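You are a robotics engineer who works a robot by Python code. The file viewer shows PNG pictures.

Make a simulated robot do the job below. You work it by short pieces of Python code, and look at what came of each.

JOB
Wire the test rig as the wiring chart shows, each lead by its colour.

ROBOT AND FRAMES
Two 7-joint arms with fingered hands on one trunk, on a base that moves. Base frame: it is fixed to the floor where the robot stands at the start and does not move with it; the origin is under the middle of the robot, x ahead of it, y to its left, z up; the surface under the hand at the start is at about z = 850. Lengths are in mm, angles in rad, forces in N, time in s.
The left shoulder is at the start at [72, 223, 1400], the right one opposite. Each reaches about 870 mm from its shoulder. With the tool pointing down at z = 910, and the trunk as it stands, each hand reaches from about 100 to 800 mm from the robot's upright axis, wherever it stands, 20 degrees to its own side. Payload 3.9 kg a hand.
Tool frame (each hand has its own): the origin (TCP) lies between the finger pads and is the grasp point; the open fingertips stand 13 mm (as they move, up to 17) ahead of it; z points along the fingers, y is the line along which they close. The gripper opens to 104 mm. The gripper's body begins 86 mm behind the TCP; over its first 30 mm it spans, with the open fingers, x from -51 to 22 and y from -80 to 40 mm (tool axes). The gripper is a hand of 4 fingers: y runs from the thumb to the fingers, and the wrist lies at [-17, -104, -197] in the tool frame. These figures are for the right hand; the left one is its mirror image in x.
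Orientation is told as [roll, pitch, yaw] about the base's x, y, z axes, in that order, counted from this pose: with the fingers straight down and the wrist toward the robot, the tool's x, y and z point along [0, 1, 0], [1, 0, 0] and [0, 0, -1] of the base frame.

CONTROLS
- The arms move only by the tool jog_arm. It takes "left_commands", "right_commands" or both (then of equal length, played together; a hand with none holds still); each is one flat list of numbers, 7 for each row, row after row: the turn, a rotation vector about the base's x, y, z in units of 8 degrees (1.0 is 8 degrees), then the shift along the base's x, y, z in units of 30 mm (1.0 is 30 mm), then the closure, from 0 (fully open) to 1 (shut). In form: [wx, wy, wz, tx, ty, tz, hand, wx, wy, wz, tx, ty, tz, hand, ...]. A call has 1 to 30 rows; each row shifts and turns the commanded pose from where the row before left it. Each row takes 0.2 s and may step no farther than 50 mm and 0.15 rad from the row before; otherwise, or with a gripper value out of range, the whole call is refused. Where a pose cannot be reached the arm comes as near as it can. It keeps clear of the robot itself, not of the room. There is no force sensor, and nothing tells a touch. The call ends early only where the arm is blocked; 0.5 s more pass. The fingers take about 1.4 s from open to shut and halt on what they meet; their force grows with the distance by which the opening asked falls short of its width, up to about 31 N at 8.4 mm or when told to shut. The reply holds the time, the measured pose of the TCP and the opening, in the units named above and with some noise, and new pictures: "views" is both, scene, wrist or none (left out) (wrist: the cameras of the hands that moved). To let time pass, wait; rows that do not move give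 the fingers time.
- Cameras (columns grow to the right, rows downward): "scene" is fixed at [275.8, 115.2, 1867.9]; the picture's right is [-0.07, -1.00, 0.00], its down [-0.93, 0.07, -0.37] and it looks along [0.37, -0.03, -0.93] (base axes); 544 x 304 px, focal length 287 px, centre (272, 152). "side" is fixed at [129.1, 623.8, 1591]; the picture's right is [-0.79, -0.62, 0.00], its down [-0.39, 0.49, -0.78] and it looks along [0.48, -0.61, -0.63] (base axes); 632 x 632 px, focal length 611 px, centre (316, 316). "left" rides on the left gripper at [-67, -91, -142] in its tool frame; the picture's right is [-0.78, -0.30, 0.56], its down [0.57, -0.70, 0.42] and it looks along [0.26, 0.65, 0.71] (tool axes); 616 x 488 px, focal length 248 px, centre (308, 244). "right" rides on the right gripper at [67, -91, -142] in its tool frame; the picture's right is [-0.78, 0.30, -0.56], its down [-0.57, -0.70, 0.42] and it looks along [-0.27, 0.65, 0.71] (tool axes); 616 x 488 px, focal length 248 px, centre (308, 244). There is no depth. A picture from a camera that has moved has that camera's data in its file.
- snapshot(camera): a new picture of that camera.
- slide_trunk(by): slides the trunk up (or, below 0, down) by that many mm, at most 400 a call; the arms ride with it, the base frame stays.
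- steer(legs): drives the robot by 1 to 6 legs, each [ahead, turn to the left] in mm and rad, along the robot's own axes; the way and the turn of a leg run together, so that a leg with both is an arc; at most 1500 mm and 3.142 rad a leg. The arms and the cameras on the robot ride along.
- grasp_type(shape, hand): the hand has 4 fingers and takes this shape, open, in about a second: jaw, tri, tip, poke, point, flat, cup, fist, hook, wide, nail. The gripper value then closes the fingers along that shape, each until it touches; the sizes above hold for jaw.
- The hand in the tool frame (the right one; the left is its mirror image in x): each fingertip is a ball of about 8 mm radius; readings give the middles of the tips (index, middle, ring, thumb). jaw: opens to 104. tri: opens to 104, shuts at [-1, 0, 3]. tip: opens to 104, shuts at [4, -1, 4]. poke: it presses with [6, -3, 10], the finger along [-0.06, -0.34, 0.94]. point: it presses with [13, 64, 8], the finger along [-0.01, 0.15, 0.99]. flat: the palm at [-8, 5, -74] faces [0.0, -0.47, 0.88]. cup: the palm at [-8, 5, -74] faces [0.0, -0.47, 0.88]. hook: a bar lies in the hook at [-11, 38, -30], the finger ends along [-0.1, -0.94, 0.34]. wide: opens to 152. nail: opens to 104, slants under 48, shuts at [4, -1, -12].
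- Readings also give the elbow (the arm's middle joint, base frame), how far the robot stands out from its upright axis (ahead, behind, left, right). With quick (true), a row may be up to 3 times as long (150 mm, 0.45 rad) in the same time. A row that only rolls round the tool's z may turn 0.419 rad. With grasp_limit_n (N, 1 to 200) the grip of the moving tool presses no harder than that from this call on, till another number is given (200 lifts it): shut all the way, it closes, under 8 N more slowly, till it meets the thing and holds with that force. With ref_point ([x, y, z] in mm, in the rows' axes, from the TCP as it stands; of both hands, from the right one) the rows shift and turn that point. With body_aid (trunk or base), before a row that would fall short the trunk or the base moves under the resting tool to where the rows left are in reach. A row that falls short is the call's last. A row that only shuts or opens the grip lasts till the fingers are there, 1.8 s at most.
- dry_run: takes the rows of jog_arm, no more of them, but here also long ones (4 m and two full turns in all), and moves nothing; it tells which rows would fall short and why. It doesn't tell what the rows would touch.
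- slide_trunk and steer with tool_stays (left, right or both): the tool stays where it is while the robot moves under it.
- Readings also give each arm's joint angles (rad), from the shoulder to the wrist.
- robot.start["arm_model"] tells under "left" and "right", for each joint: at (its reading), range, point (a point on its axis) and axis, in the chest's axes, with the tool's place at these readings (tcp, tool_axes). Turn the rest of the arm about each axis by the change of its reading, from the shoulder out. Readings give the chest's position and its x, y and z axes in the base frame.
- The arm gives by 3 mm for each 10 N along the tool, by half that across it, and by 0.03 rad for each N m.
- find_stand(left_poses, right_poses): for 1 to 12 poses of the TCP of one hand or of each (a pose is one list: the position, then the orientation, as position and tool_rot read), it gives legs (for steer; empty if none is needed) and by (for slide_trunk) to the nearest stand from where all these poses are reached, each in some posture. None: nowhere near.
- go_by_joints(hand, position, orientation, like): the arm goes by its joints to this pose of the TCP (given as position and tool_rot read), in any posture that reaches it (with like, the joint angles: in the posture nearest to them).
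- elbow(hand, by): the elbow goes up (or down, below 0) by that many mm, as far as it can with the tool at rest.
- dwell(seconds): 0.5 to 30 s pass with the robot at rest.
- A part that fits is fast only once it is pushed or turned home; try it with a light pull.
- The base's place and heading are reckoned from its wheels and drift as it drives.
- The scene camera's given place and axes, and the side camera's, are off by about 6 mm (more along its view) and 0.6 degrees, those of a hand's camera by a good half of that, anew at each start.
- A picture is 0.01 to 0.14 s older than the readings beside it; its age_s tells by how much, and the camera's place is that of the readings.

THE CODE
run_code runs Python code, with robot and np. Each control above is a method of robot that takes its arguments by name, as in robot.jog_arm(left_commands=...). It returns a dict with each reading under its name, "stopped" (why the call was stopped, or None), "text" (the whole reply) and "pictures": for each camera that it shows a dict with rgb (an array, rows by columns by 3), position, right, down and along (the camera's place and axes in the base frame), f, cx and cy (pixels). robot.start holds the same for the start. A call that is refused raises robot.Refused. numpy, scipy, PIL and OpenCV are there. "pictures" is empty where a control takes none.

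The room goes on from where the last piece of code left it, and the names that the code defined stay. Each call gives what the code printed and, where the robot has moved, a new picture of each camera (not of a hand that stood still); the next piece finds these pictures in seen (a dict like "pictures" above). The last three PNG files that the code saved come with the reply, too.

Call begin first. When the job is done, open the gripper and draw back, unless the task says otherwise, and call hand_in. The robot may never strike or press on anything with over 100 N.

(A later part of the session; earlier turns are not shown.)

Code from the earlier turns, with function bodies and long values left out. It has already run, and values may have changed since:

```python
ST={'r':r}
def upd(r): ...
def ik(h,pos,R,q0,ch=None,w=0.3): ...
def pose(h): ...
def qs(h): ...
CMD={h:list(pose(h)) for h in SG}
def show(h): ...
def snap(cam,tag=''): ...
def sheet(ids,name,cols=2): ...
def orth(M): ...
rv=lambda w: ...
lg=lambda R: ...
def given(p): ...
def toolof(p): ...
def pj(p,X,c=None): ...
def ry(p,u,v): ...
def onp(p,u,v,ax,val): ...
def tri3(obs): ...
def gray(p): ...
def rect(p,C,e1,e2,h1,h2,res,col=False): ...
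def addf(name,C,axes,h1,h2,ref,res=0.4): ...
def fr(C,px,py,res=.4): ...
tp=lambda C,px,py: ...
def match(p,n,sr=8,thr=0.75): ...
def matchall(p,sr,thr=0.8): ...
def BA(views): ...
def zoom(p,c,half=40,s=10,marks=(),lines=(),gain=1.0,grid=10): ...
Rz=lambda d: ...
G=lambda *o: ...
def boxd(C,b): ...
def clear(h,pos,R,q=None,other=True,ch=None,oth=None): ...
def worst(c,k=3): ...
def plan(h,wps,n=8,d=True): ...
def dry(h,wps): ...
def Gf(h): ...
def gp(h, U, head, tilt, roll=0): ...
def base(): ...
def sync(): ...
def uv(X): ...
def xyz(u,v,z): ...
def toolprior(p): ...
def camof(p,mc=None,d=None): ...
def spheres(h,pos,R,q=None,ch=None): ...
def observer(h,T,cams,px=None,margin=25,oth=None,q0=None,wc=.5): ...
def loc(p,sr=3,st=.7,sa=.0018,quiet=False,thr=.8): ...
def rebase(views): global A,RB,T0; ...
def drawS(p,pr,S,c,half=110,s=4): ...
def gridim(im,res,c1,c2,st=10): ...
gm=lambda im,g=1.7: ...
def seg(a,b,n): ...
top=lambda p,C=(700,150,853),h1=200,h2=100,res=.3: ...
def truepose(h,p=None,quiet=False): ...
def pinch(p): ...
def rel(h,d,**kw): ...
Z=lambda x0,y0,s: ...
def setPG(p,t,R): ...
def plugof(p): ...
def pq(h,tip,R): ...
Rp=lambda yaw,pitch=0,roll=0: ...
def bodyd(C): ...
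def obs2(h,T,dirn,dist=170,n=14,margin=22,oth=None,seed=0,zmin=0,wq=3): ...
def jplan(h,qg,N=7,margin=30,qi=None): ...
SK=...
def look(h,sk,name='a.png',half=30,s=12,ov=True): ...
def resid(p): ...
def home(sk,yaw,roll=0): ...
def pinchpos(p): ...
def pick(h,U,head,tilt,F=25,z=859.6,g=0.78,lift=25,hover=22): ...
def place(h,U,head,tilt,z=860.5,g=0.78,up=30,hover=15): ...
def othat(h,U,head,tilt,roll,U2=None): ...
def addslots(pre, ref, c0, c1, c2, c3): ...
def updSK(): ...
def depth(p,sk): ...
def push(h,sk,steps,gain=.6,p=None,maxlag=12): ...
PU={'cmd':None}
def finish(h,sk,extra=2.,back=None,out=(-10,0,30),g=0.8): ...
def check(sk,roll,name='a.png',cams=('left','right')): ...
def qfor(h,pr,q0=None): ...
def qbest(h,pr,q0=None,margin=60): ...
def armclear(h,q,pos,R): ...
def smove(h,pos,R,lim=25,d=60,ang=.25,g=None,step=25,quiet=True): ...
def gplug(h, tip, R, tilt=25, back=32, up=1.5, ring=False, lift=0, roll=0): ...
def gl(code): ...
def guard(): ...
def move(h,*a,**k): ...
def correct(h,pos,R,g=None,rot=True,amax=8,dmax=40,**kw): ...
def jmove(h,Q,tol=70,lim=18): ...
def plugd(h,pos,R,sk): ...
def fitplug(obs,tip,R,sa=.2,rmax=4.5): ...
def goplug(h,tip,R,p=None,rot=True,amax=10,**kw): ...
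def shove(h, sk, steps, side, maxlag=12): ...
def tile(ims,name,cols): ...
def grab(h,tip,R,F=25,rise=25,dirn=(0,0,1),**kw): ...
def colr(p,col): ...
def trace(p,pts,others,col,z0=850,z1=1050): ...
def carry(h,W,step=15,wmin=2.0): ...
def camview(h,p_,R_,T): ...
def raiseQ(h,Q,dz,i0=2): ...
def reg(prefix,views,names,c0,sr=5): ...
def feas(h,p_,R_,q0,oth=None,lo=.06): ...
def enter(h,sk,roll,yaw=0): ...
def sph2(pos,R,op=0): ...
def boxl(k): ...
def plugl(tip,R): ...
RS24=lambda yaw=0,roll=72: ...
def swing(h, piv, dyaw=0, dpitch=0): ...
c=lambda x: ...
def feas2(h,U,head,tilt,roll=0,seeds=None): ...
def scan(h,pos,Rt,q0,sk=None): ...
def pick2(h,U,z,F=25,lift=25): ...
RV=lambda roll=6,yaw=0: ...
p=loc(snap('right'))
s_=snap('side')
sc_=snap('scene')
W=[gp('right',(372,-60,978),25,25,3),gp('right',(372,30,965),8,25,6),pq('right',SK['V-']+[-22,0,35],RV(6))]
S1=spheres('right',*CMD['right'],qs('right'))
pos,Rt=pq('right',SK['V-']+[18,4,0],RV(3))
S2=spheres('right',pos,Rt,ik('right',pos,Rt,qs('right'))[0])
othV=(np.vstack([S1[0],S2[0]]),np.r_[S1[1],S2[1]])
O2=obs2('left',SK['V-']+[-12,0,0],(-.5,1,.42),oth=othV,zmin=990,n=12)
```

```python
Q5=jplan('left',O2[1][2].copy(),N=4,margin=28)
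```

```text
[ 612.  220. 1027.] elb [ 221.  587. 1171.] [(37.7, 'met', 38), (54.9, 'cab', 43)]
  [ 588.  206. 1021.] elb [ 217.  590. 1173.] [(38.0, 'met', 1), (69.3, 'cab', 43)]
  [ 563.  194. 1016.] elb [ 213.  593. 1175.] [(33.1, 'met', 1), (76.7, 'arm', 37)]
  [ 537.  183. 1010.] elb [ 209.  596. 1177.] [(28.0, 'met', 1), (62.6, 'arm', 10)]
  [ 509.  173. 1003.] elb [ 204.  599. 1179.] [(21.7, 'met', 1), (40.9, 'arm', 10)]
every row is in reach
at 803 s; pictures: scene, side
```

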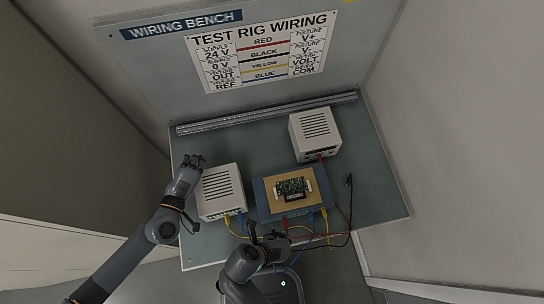

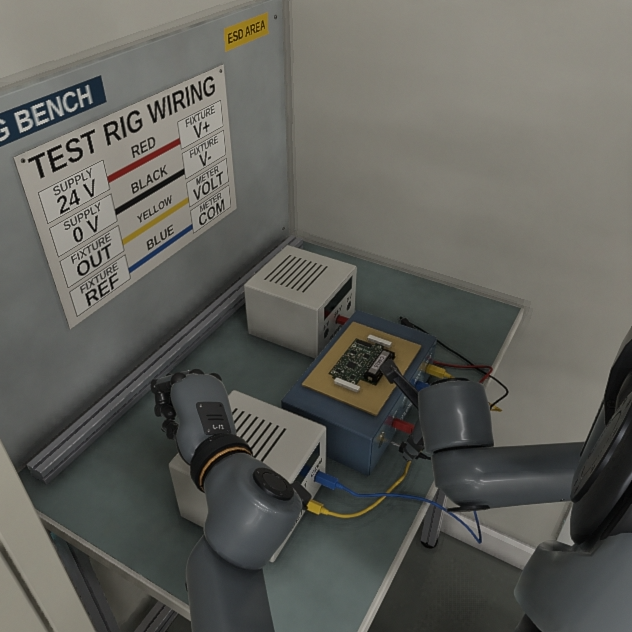

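```python
jmove('left',Q5)
goplug('right',SK['V-']+[-15,0,0],RV(3))
a,p=look('right','V-','/tmp/a.png',half=40,s=9)
```

```text
left uvz [ 510.6  173.2 1005.2] err [2.3 0.2 1.5] rot err [ 0.1  0.1 -0.1] w 22.0 elb [ 195.   598.6 1174.4] q [0.052, 0.909, -0.969, 1.922, -1.712, -0.382, 1.538] stop None
[(23.5, 'met', 1), (41.0, 'arm', 10), (94.2, 'fix', 3)]
loc 458 right 11 med 0.19 max 1.55 [-0.5  0.2  0. ] [0.2 0.2 0.7]
step [ 2.  -0.5 -7.8] [-0.1  0.4  0.2]
loc 459 left 13 med 0.24 max 0.82 [-0.3 -0.2  0.4] [ 0.1  0.9 -0.8]
loc 460 right 11 med 0.18 max 2.16 [-1.2 -0.1  0.6] [-0.3  0.6  1.7]
tip [410.2  45.1 891.9] tip-socket [-15.7  -1.   -0.1] rpy [ 2.7  0.1 -0.4] w 6.1
at 810 s; pictures: scene, right, left, side, a.png
```

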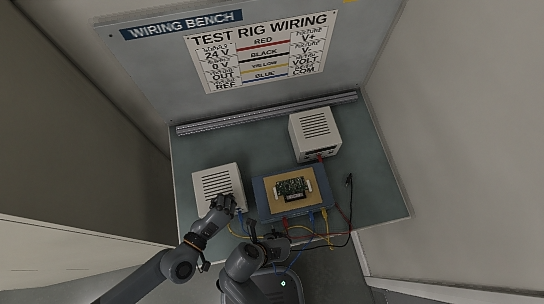

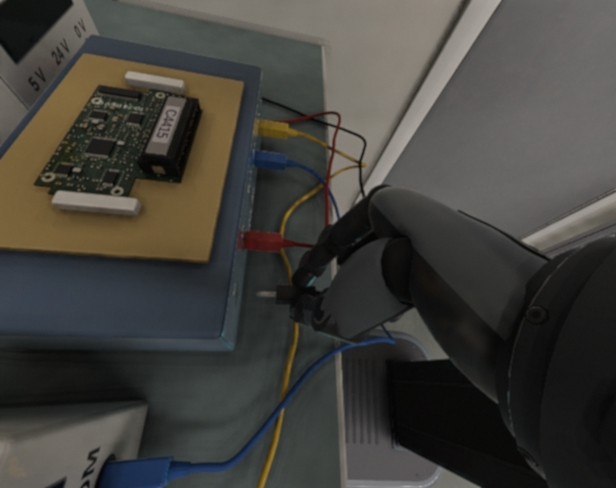

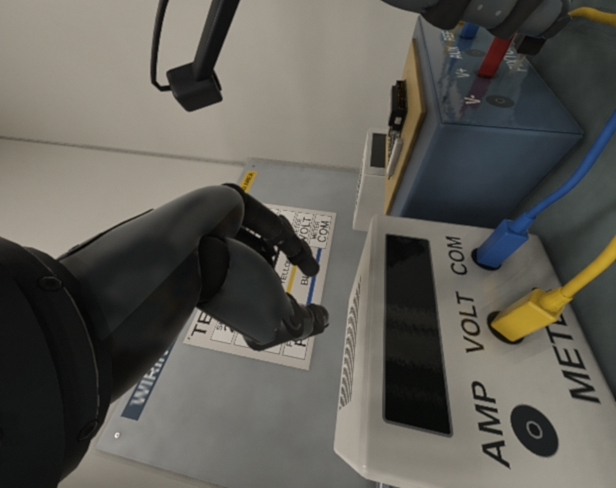

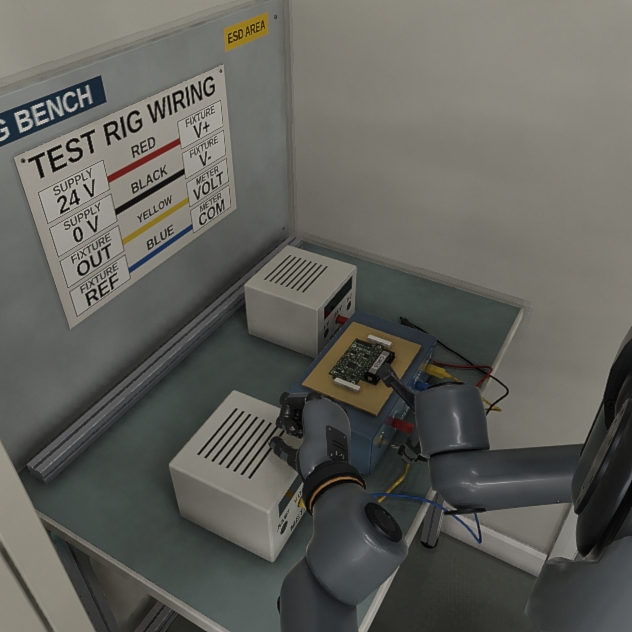

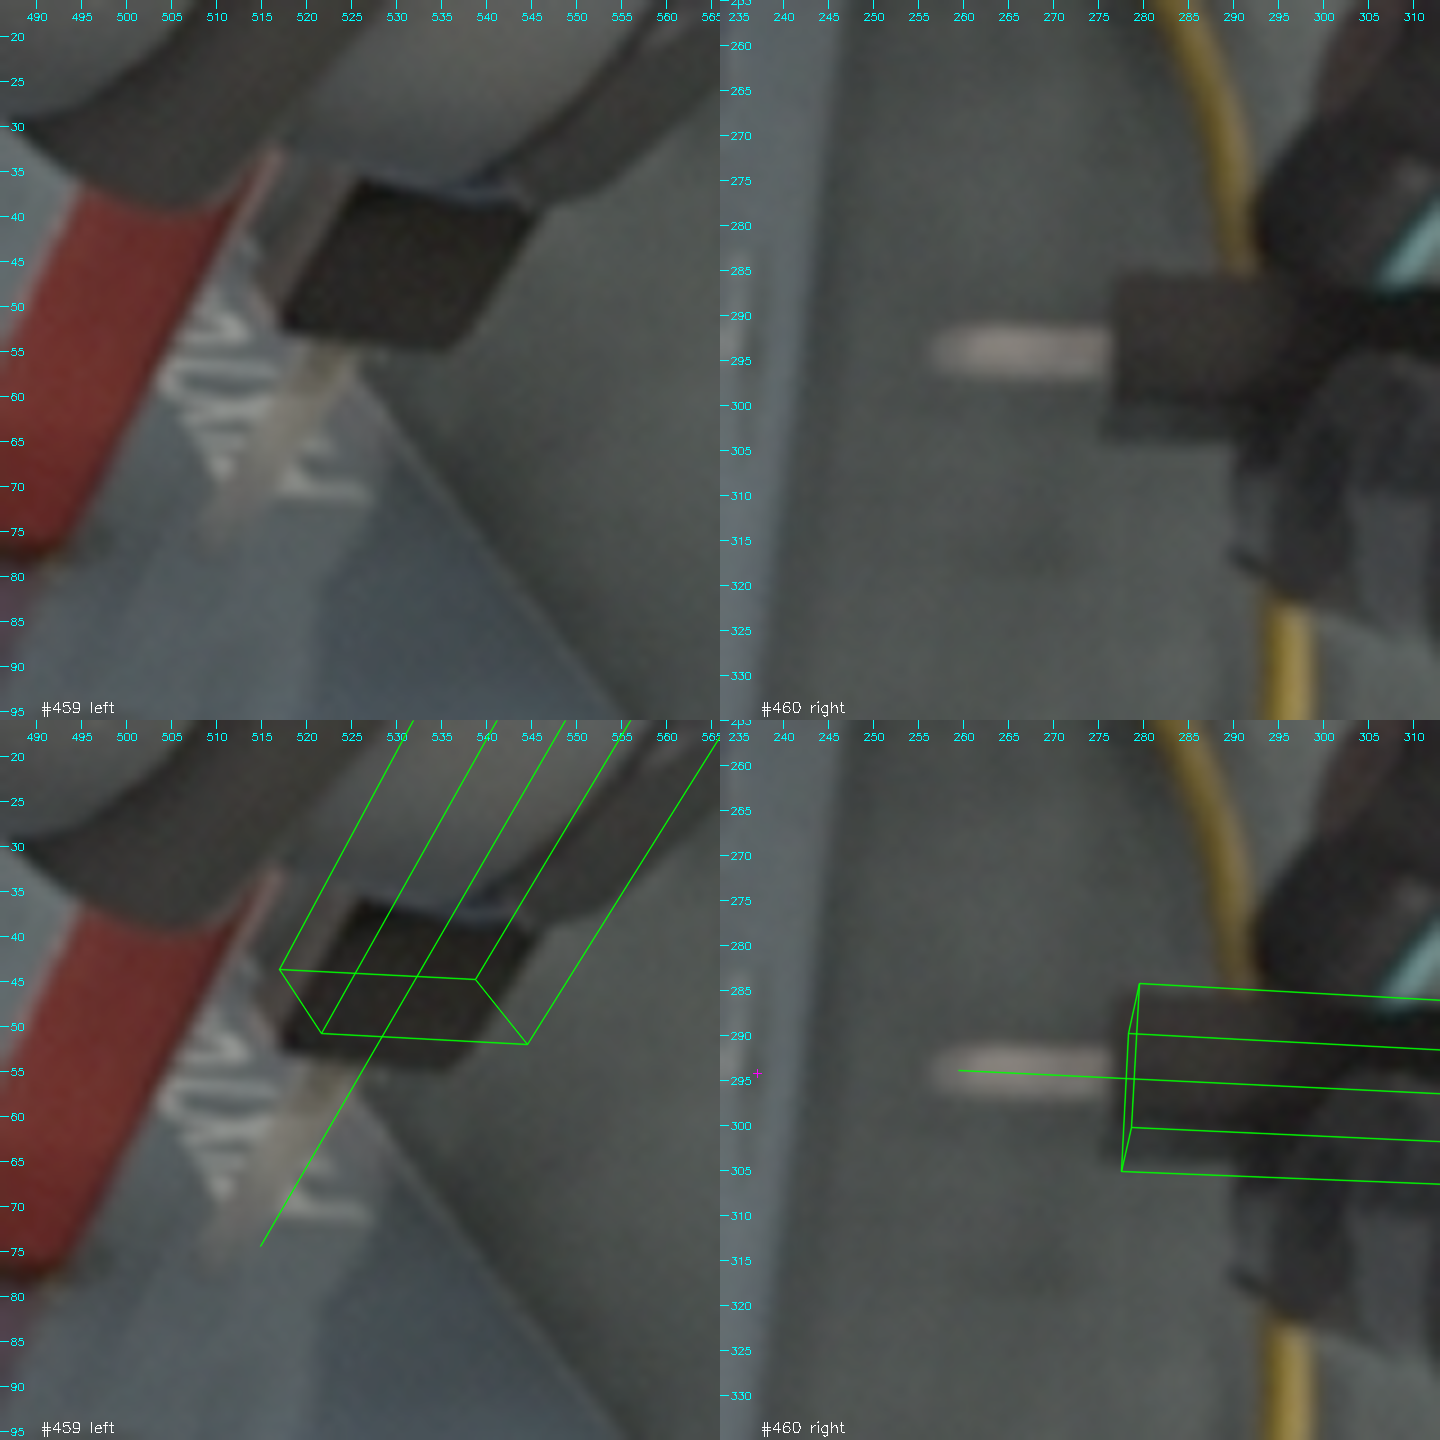

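```python
t,R=plugof(p)
ob=[(a,'flt',517,52.5),(a,'flb',537.3,55.2),(a,'lt',525.5,36),(a,'lb',546,39.5),(a,'axis',522.5,56),(a,'axis',513.3,70),(a,'tip',509.3,76.3),
    (p,'tip',256.2,294),(p,'axis',275,294.4),(p,'frt',276.8,285.3),(p,'flb',275.3,304.3),(p,'flt',276.3,299.5),(p,'rt',290,285.8),(p,'lb',288,304.5)]
t,R=fitplug(ob,t,R);setPG(p,t,R);print(t-SK['V-'],'pinch',R.T@(pinchpos(p)-t))
goplug('right',SK['V-']+[-8,0,0],RV(3),p=p)
goplug('right',SK['V-']+[-4,0,0],RV(3))
a,p=look('right','V-','/tmp/a.png',half=30,s=12)
```

```text
plug tip [411.8  45.7 894.3] roll,pitch(down+),yaw [ 2.2  0.8 -0.5] res [[-1.0, 1.2], [0.6, -0.8], [-0.3], [-1.4], [2.0], [-0.4], [0.3, 2.7], [2.4, -0.9], [-0.1], [1.2, -0.9], [0.9, 0.2], [0.8, 0.4], [1.4], [-0.9]]
[-14.2  -0.4   2.4] pinch [-32.   -2.4   2.2]
step [ 6.1  0.2 -2.9] [ 0.8 -0.8  0.3]
loc 461 right 11 med 0.20 max 1.92 [-0.6  0.   0.1] [0.5 1.8 0.6]
step [ 3.4  0.5 -0.1] [ 0.1 -0.2 -0. ]
loc 462 left 12 med 0.23 max 0.81 [-0.3 -0.2  0.4] [ 0.  1. -1.]
loc 463 right 10 med 0.20 max 0.77 [-1.   0.9  0.2] [-0.1 -0.7 -0.3]
tip [422.1  46.3 891.7] tip-socket [-3.9  0.2 -0.2] rpy [ 2.9  0.2 -0.2] w 6.1
at 811 s; pictures: scene, right, side, a.png
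```

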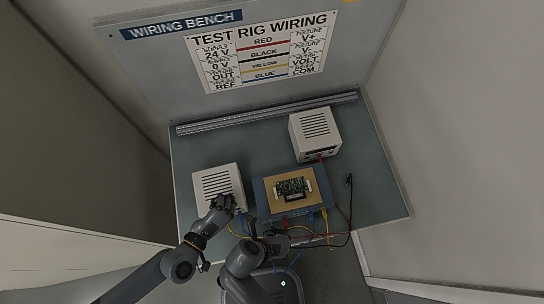

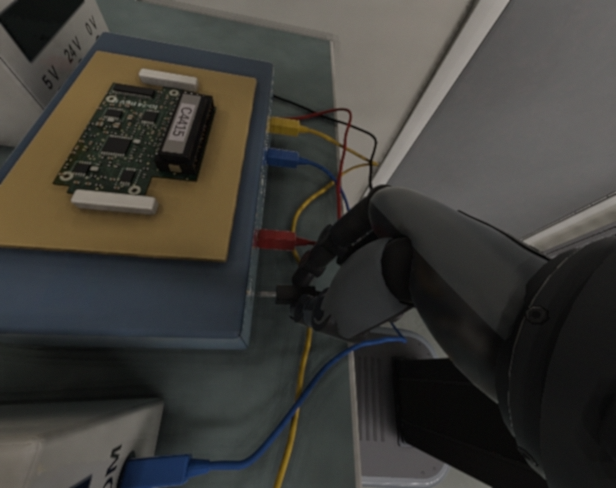

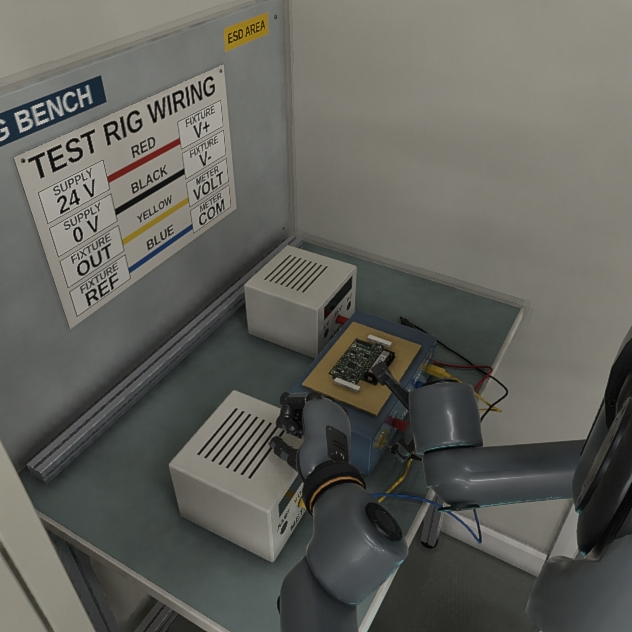

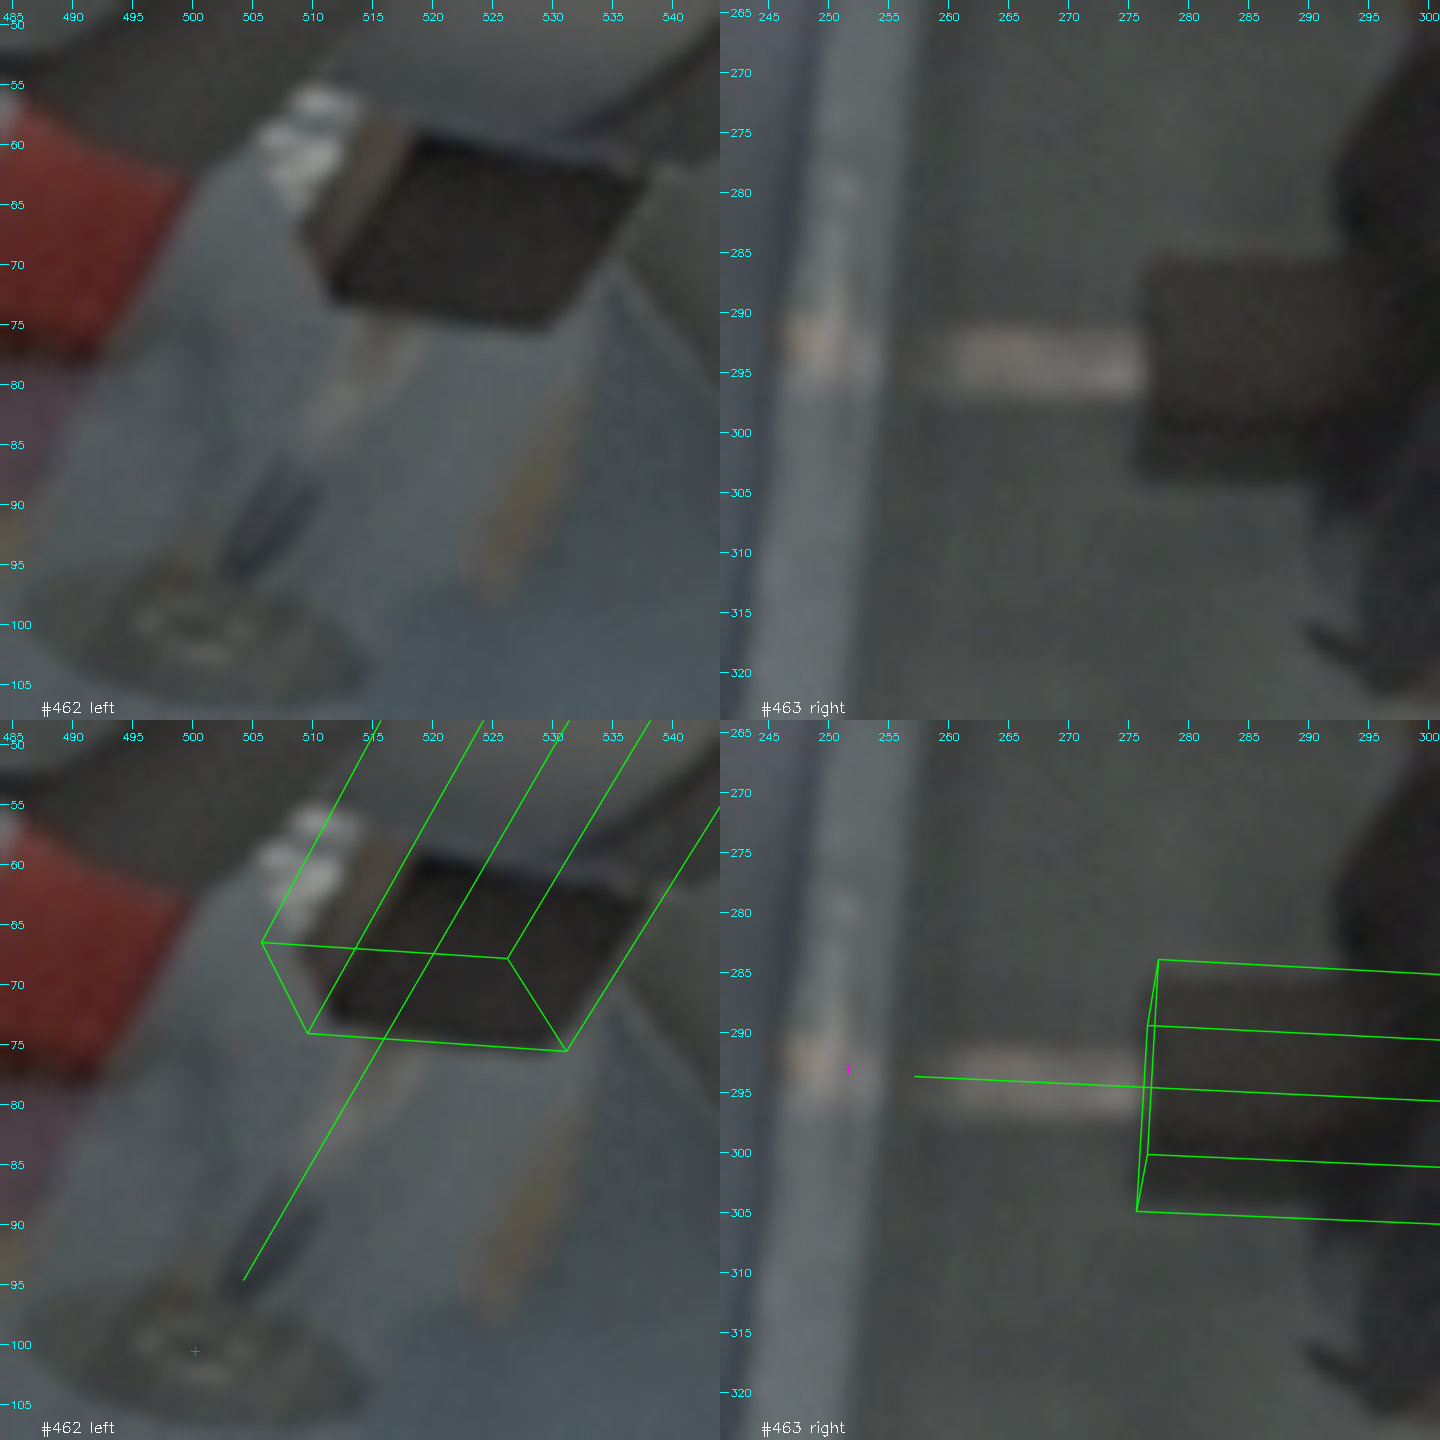

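```python
t,R=plugof(p)
ob=[(a,'axis',516,76),(a,'axis',506.5,91.5),(a,'tip',503.6,96.3),(a,'flt',511,73.3),(a,'flb',530,75.8),
    (p,'tip',256.5,294),(p,'axis',262,294.1),(p,'axis',275,294.4),(p,'frt',276.8,285.3),(p,'flb',275.3,304.3)]
t,R=fitplug(ob,t,R,sa=.03);setPG(p,t,R);print(t-SK['V-'])
goplug('right',SK['V-']+[-2.5,0,0],RV(3),p=p)
enter('right','V-',3)
a,p=look('right','V-','/tmp/a.png',half=30,s=12)
```

```text
plug tip [422.7  46.6 891.7] roll,pitch(down+),yaw [ 2.8 -1.2  1. ] res [[0.6], [0.2], [0.4, -0.9], [-0.5, 0.9], [0.8, 0.3], [-0.8, 0.0], [-0.2], [-0.4], [0.2, -0.8], [-0.1, 0.2]]
[-3.2  0.5 -0.2]
step [0.8 0.4 1. ] [ 0.2  1.2 -1.3]
loc 464 right 11 med 0.17 max 1.78 [-0.7  0.7  0.5] [ 0.3 -0.1  0.6]
step [ 0.8 -1.2 -1.2] [0. 0. 0.]
loc 465 right 11 med 0.23 max 1.94 [-0.7  1.6  0.4] [-1.3 -0.7  1.5]
step [1.2 0.  0. ] [0. 0. 0.]
cmd 0.9 hand depth [ 0.9  0.6 -0.4] lag -0.0 w 6.2 chest [31.9, 175.6, 1371.6] 11
cmd 3.9 hand depth [ 3.7 -0.4 -0.1] lag 0.2 w 7.2 chest [31.9, 175.6, 1371.5] 11
loc 469 left 11 med 0.24 max 0.86 [-0.3 -0.2  0.4] [ 0.   0.5 -0.8]
loc 470 right 11 med 0.20 max 1.78 [-1.1  0.7 -0.6] [ 0.8 -0.1  0.4]
tip [429.6  45.7 891.8] tip-socket [ 3.7 -0.4 -0.1] rpy [ 3.  -0.2  0. ] w 7.2
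at 815 s; pictures: scene, right, side, a.png
```

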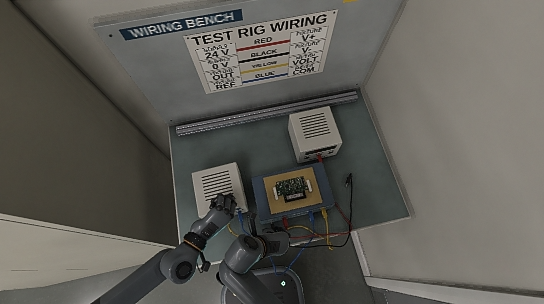

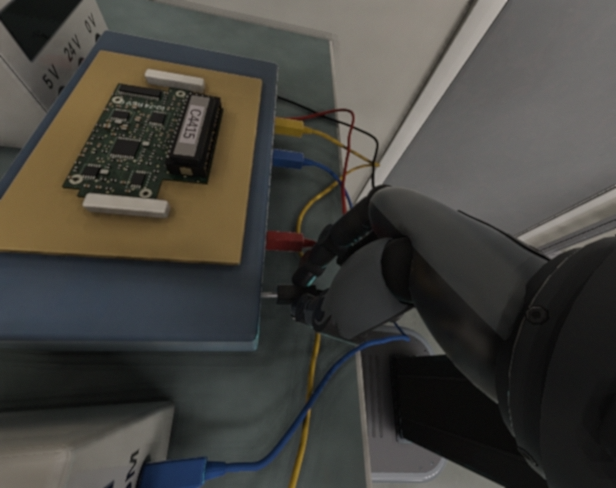

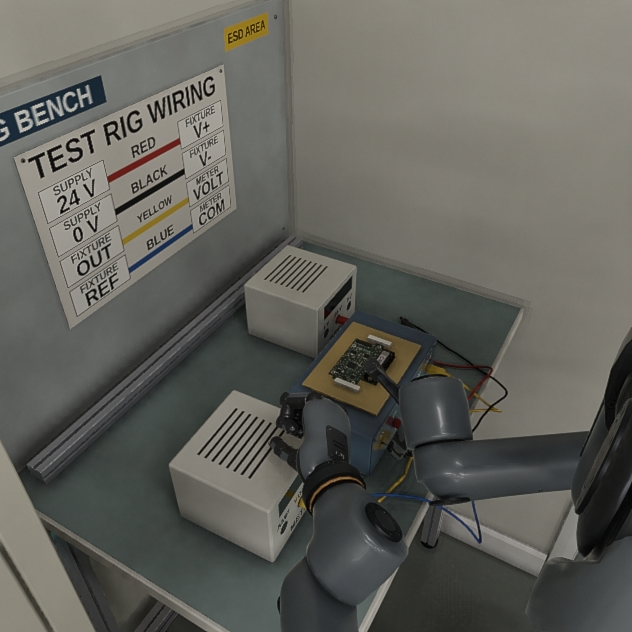

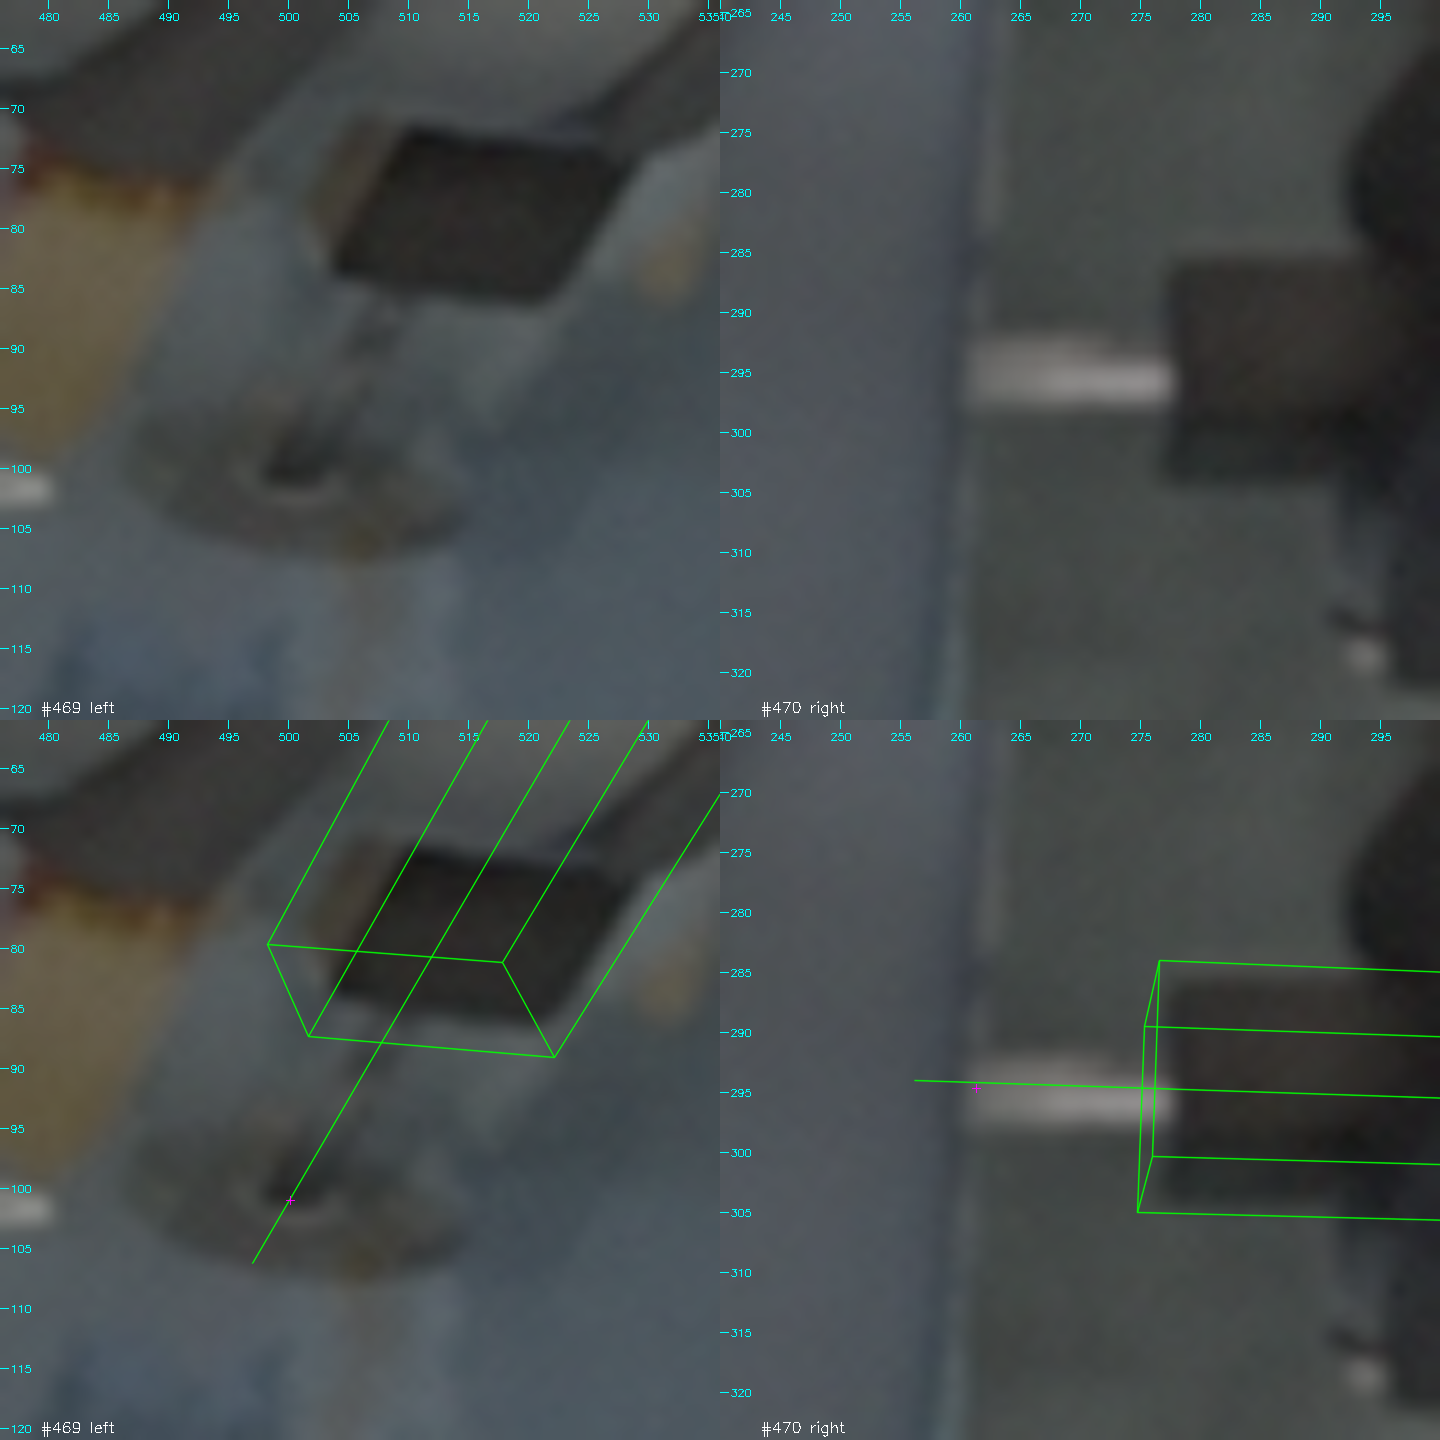

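```python
push('right','V-',[2.5])
move('right',g=1.0,grasp_limit_n=200,n=2,quiet=True);print(ST['r']['right_grip_width'])
shove('right','V-',[3,3,2.5,2,2],[(0.3,0),(0.7,0),(1,0),(1,0),(1,0)],maxlag=9)
print(ST['r']['right_grip_width'],worst(clear('right',*pose('right'),qs('right'))))
a,p=look('right','V-','/tmp/a.png',half=30,s=12)
```

```text
cmd 6.4 hand depth [ 4.8 -0.2 -0.8] lag 1.6 w 6.7 chest [31.3, 176.5, 1371.3] 11
5.3
cmd 9.4 hand depth [ 6.5 -1.4 -0.9] lag 2.9 thumb [-2.4, -10.8, 1.9] index [7.4, 8.7, 4.3] 11
cmd 12.4 hand depth [ 7.5 -1.  -0.4] lag 4.9 thumb [-2.4, -10.8, 1.9] index [7.8, 8.8, 3.6] 11
cmd 14.9 hand depth [ 9.7  0.4 -0. ] lag 5.2 thumb [-1.9, -9.9, 2.0] index [7.8, 8.8, 3.6] 11
cmd 16.9 hand depth [10.5  1.2 -0.1] lag 6.4 thumb [-1.6, -10.1, 2.1] index [7.8, 8.8, 3.6] 10
cmd 18.9 hand depth [11.8  2.   0.2] lag 7.1 thumb [-1.6, -10.1, 2.1] index [7.8, 8.8, 3.6] 10
4.8 [(11.5, 'fix', 1), (25.5, 'arm', 37), (26.5, 'pcb', 0)]
loc 478 left 10 med 0.16 max 0.79 [ 0.  -0.1  0.1] [0.5 0.2 0.5]
loc 479 right 10 med 0.18 max 0.52 [0.4 0.8 0.3] [-0.1 -0.4  1.8]
tip [437.8  48.  892.1] tip-socket [11.8  1.9  0.2] rpy [ 2.9  0.1 -0.4] w 4.8
at 821 s; pictures: scene, right, side, a.png
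```

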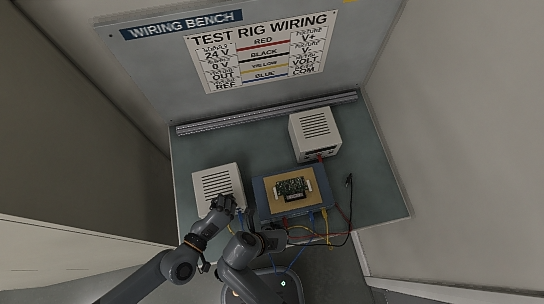

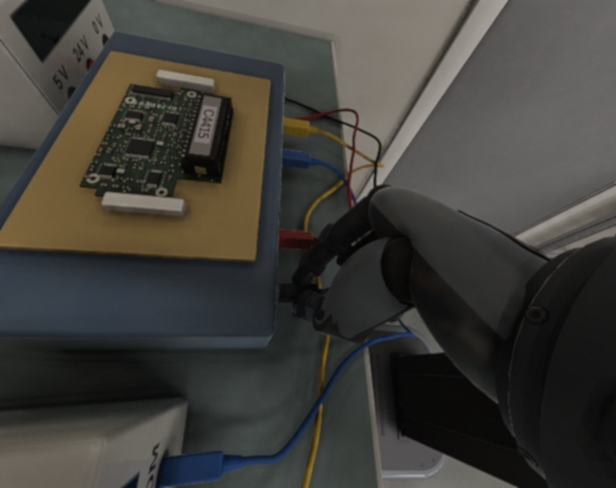

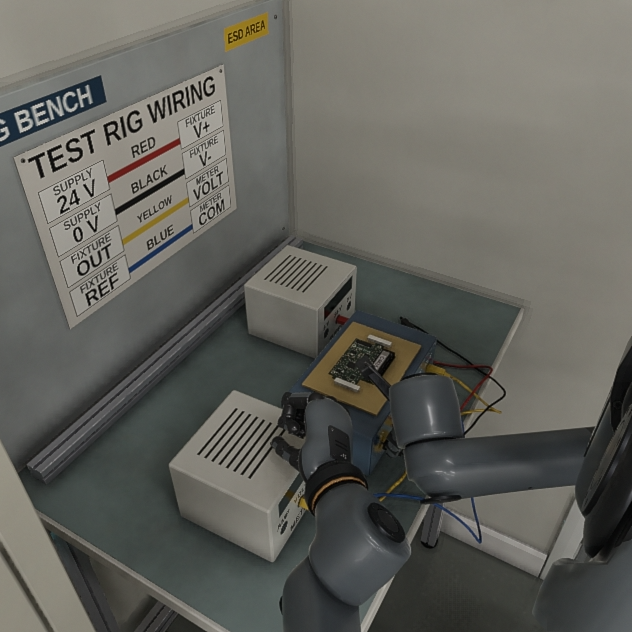

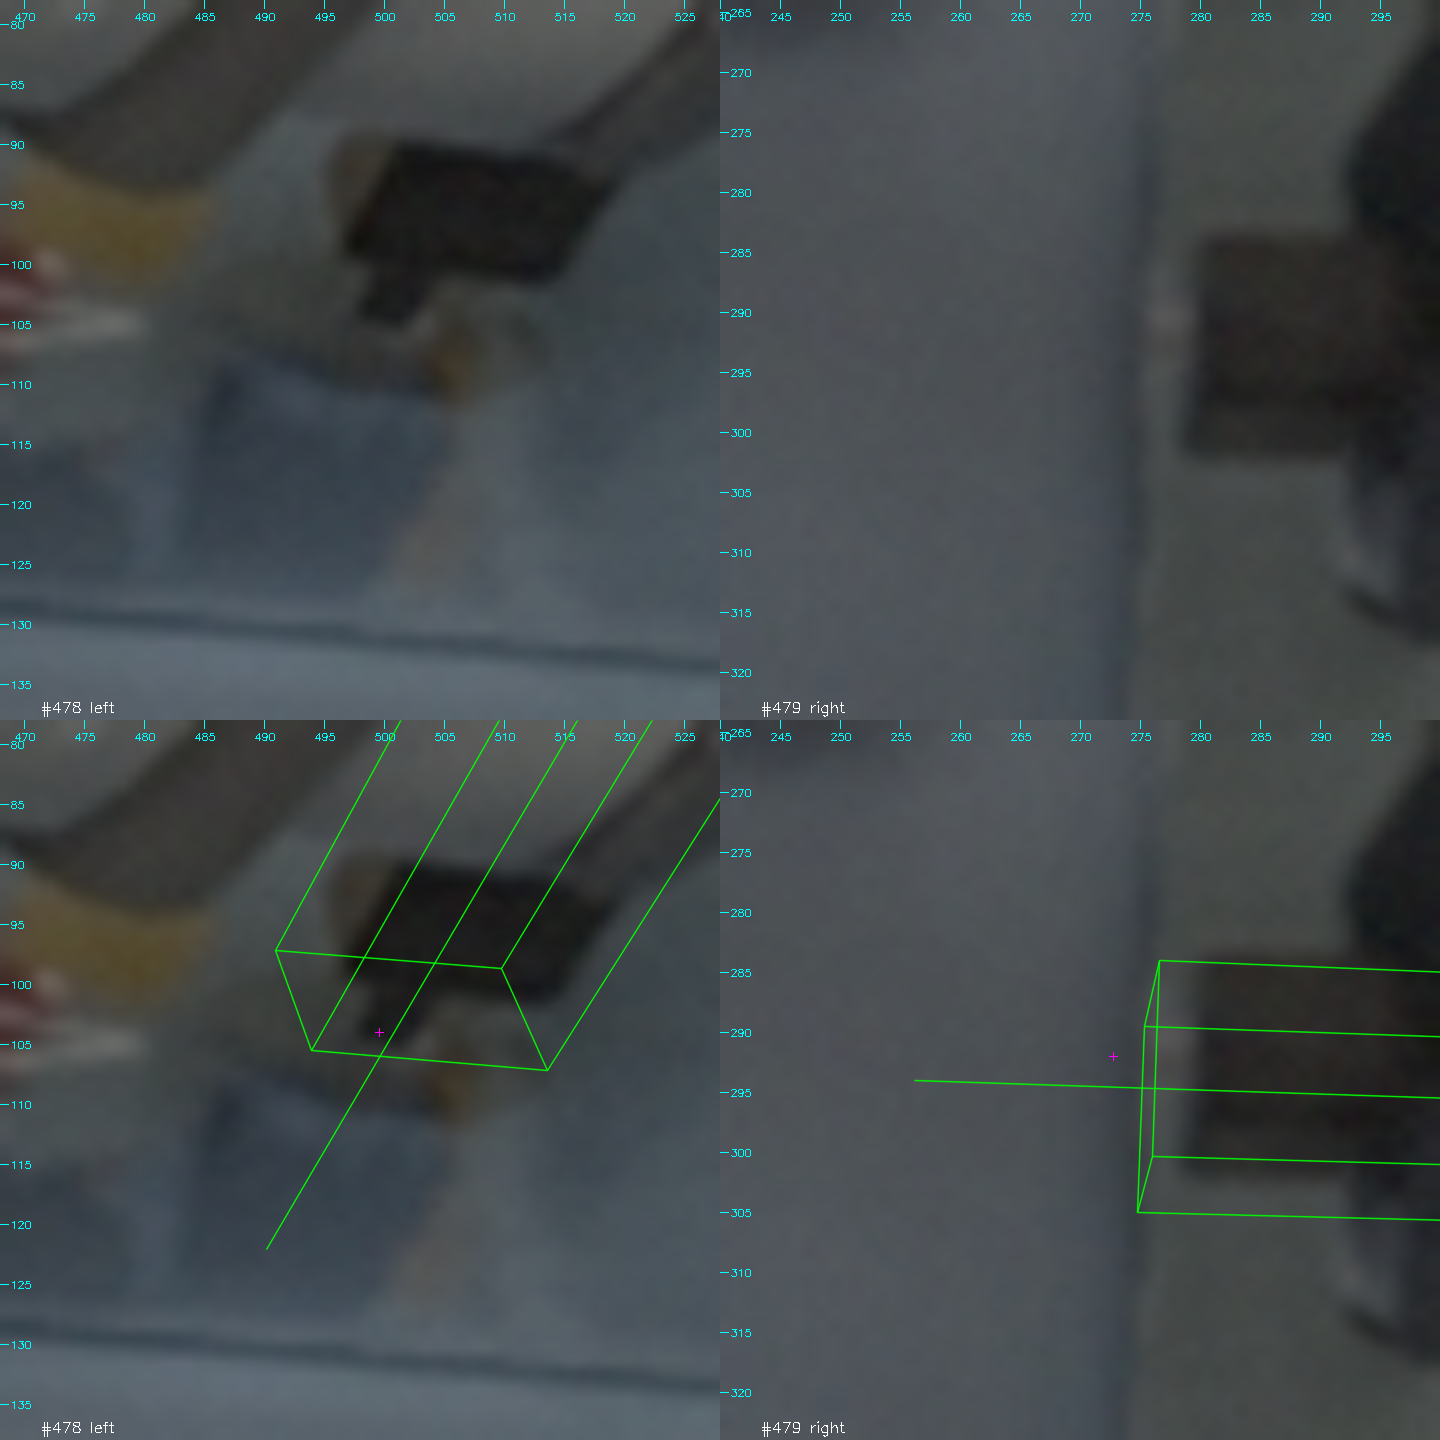

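```python
for s_,l_ in((2,.7),(1.5,.3),(1.5,0)): shove('right','V-',[s_],[(l_,0)],maxlag=10)
print(ST['r']['right_grip_width'],worst(clear('right',*pose('right'),qs('right'))))
a,p=look('right','V-','/tmp/a.png',half=30,s=12)
```

```text
cmd 20.9 hand depth [15.6  2.5  0.4] lag 5.4 thumb [-1.6, -10.1, 2.1] index [7.8, 8.8, 3.6] 10
cmd 22.4 hand depth [15.8  2.6  0.3] lag 6.7 thumb [-1.6, -10.1, 2.1] index [7.8, 8.8, 3.6] 10
cmd 23.9 hand depth [15.9  2.7  0.3] lag 8.0 thumb [-1.6, -10.1, 2.1] index [7.8, 8.8, 3.6] 10
4.9 [(6.7, 'fix', 1), (21.7, 'pcb', 0), (21.9, 'arm', 37)]
loc 483 left 10 med 0.15 max 0.80 [ 0.4 -0.5  0.5] [1.1 0.2 0.2]
loc 484 right 10 med 0.17 max 0.65 [-0.9  0.9 -0.2] [0.8 0.6 1.1]
tip [441.9  48.7 892.2] tip-socket [16.   2.7  0.3] rpy [ 2.9  0.1 -0.4] w 4.9
at 822 s; pictures: scene, right, side, a.png
```

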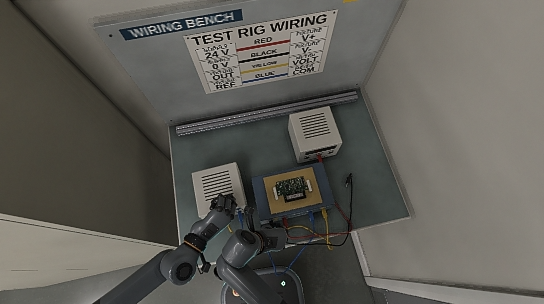

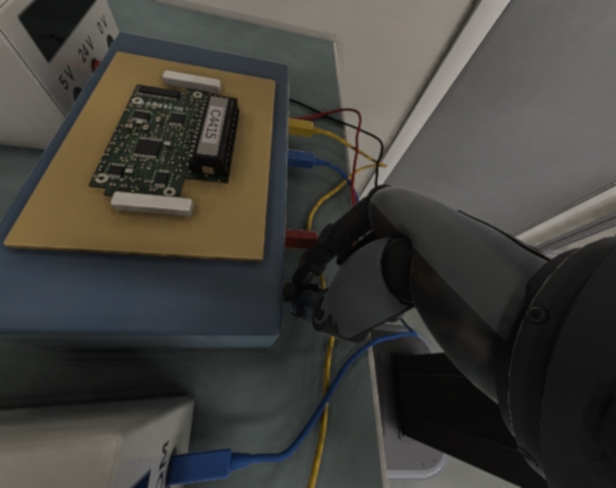

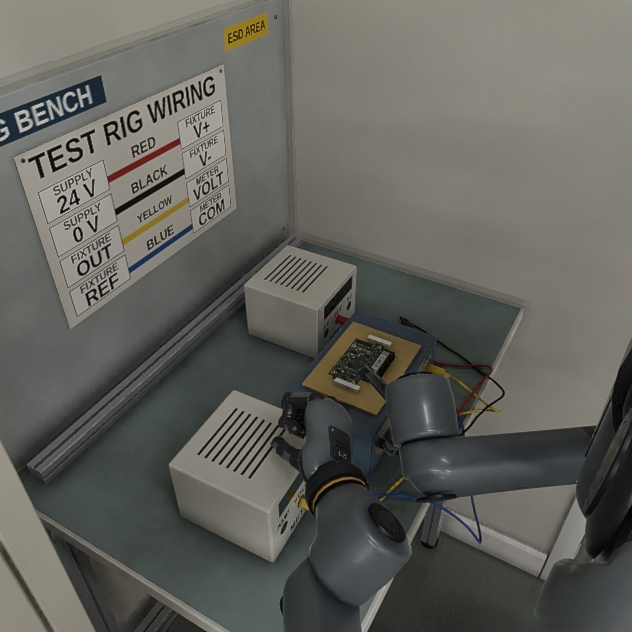

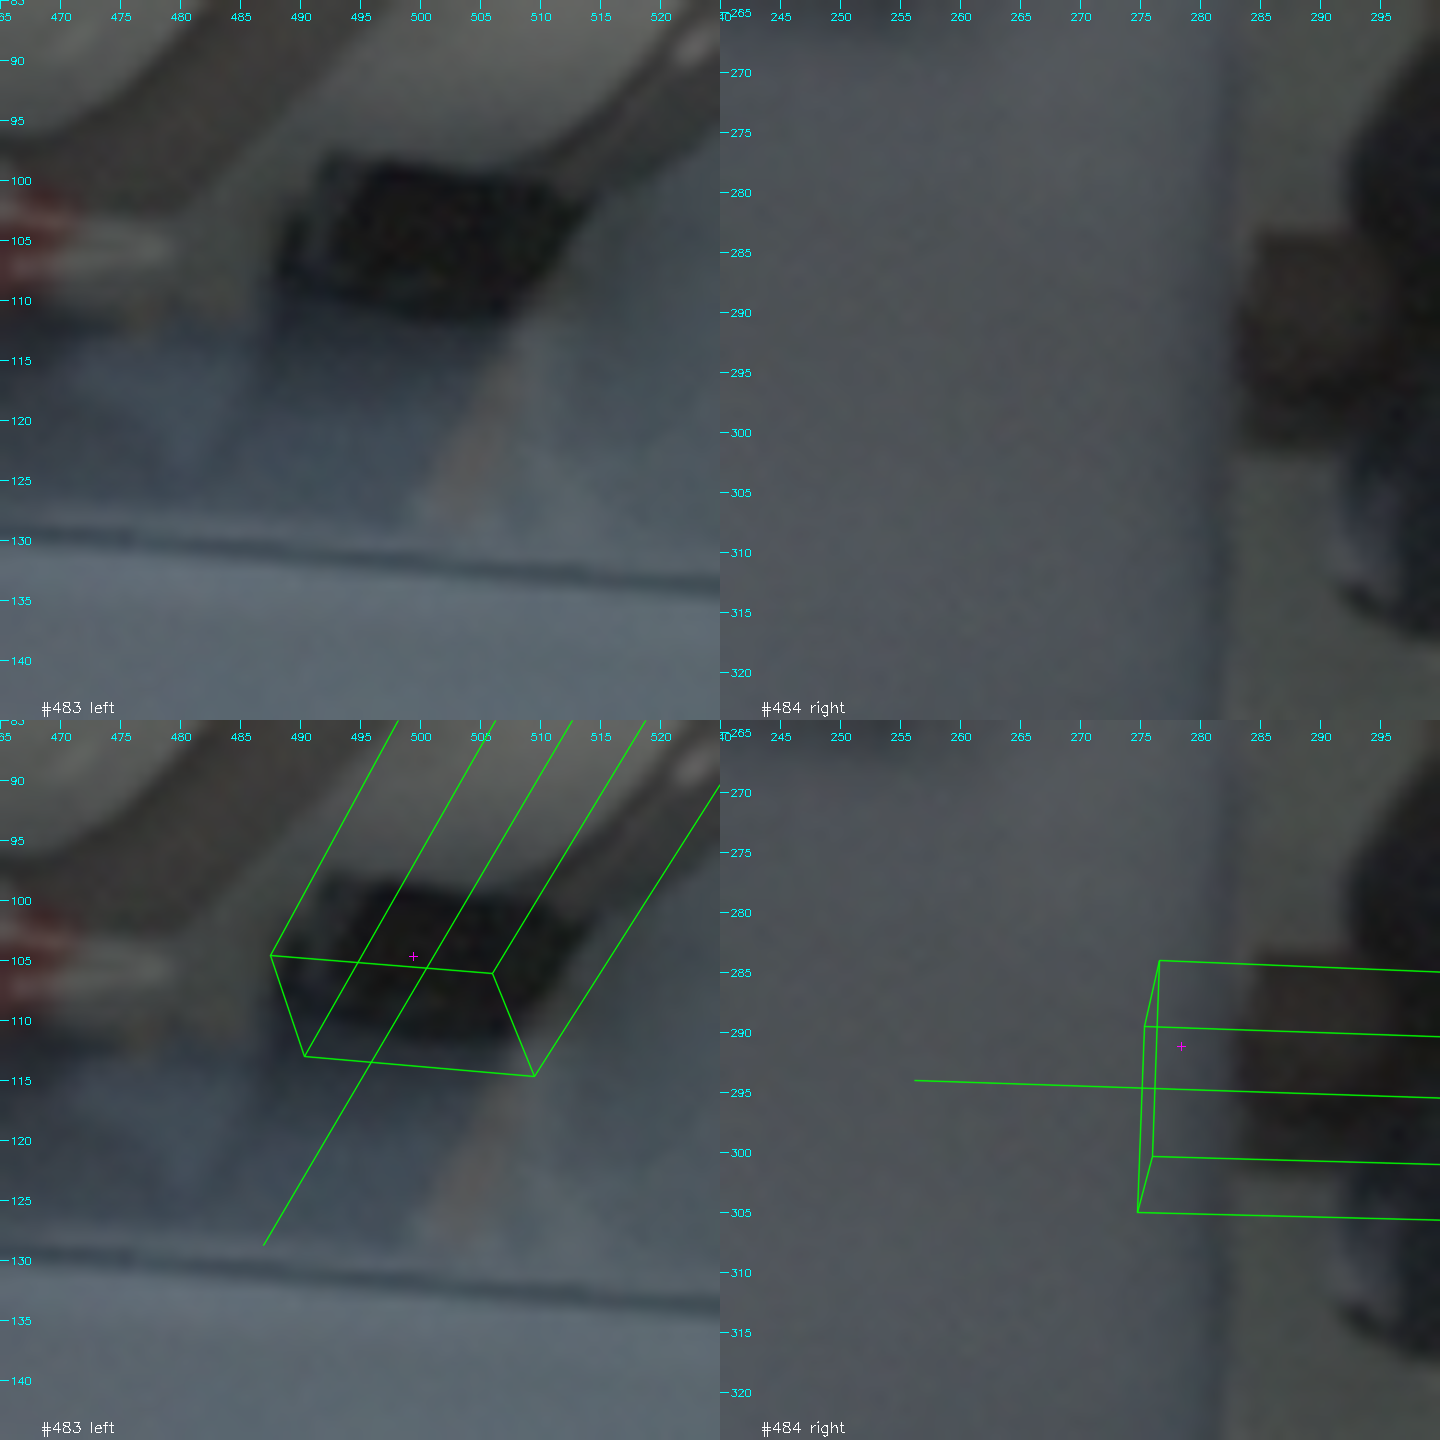

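```python
rel('right',(1,0,0),step=1.5,quiet=True);PU['cmd']+=1
p=loc(snap('right'),quiet=True);e=depth(p,'V-');print('pressed',e,PU['cmd']-e[0])
rel('right',(-4,-2,0),step=2,quiet=True);PU['cmd']-=4
finish('right','V-',extra=0,out=(-6,0,32),g=0.85)
V=check('V-',3,'/tmp/a.png')
```

```text
pressed [15.9  2.8  0.4] 8.987384904602491
pressed [18.6  1.6  0.8] lag 2.4
unloaded [17.6  1.9  1.2]
pulled 2.5 [16.8  1.8  0.7]
loc 489 left 11 med 0.25 max 0.87 [1.2 0.3 0.5] [ 0.9  0.6 -0.4]
loc 490 right 18 med 0.25 max 1.26 [-1.1  0.7  0.6] [ 1.8  1.4 -0. ]
at 829 s; pictures: scene, right, side, a.png
```

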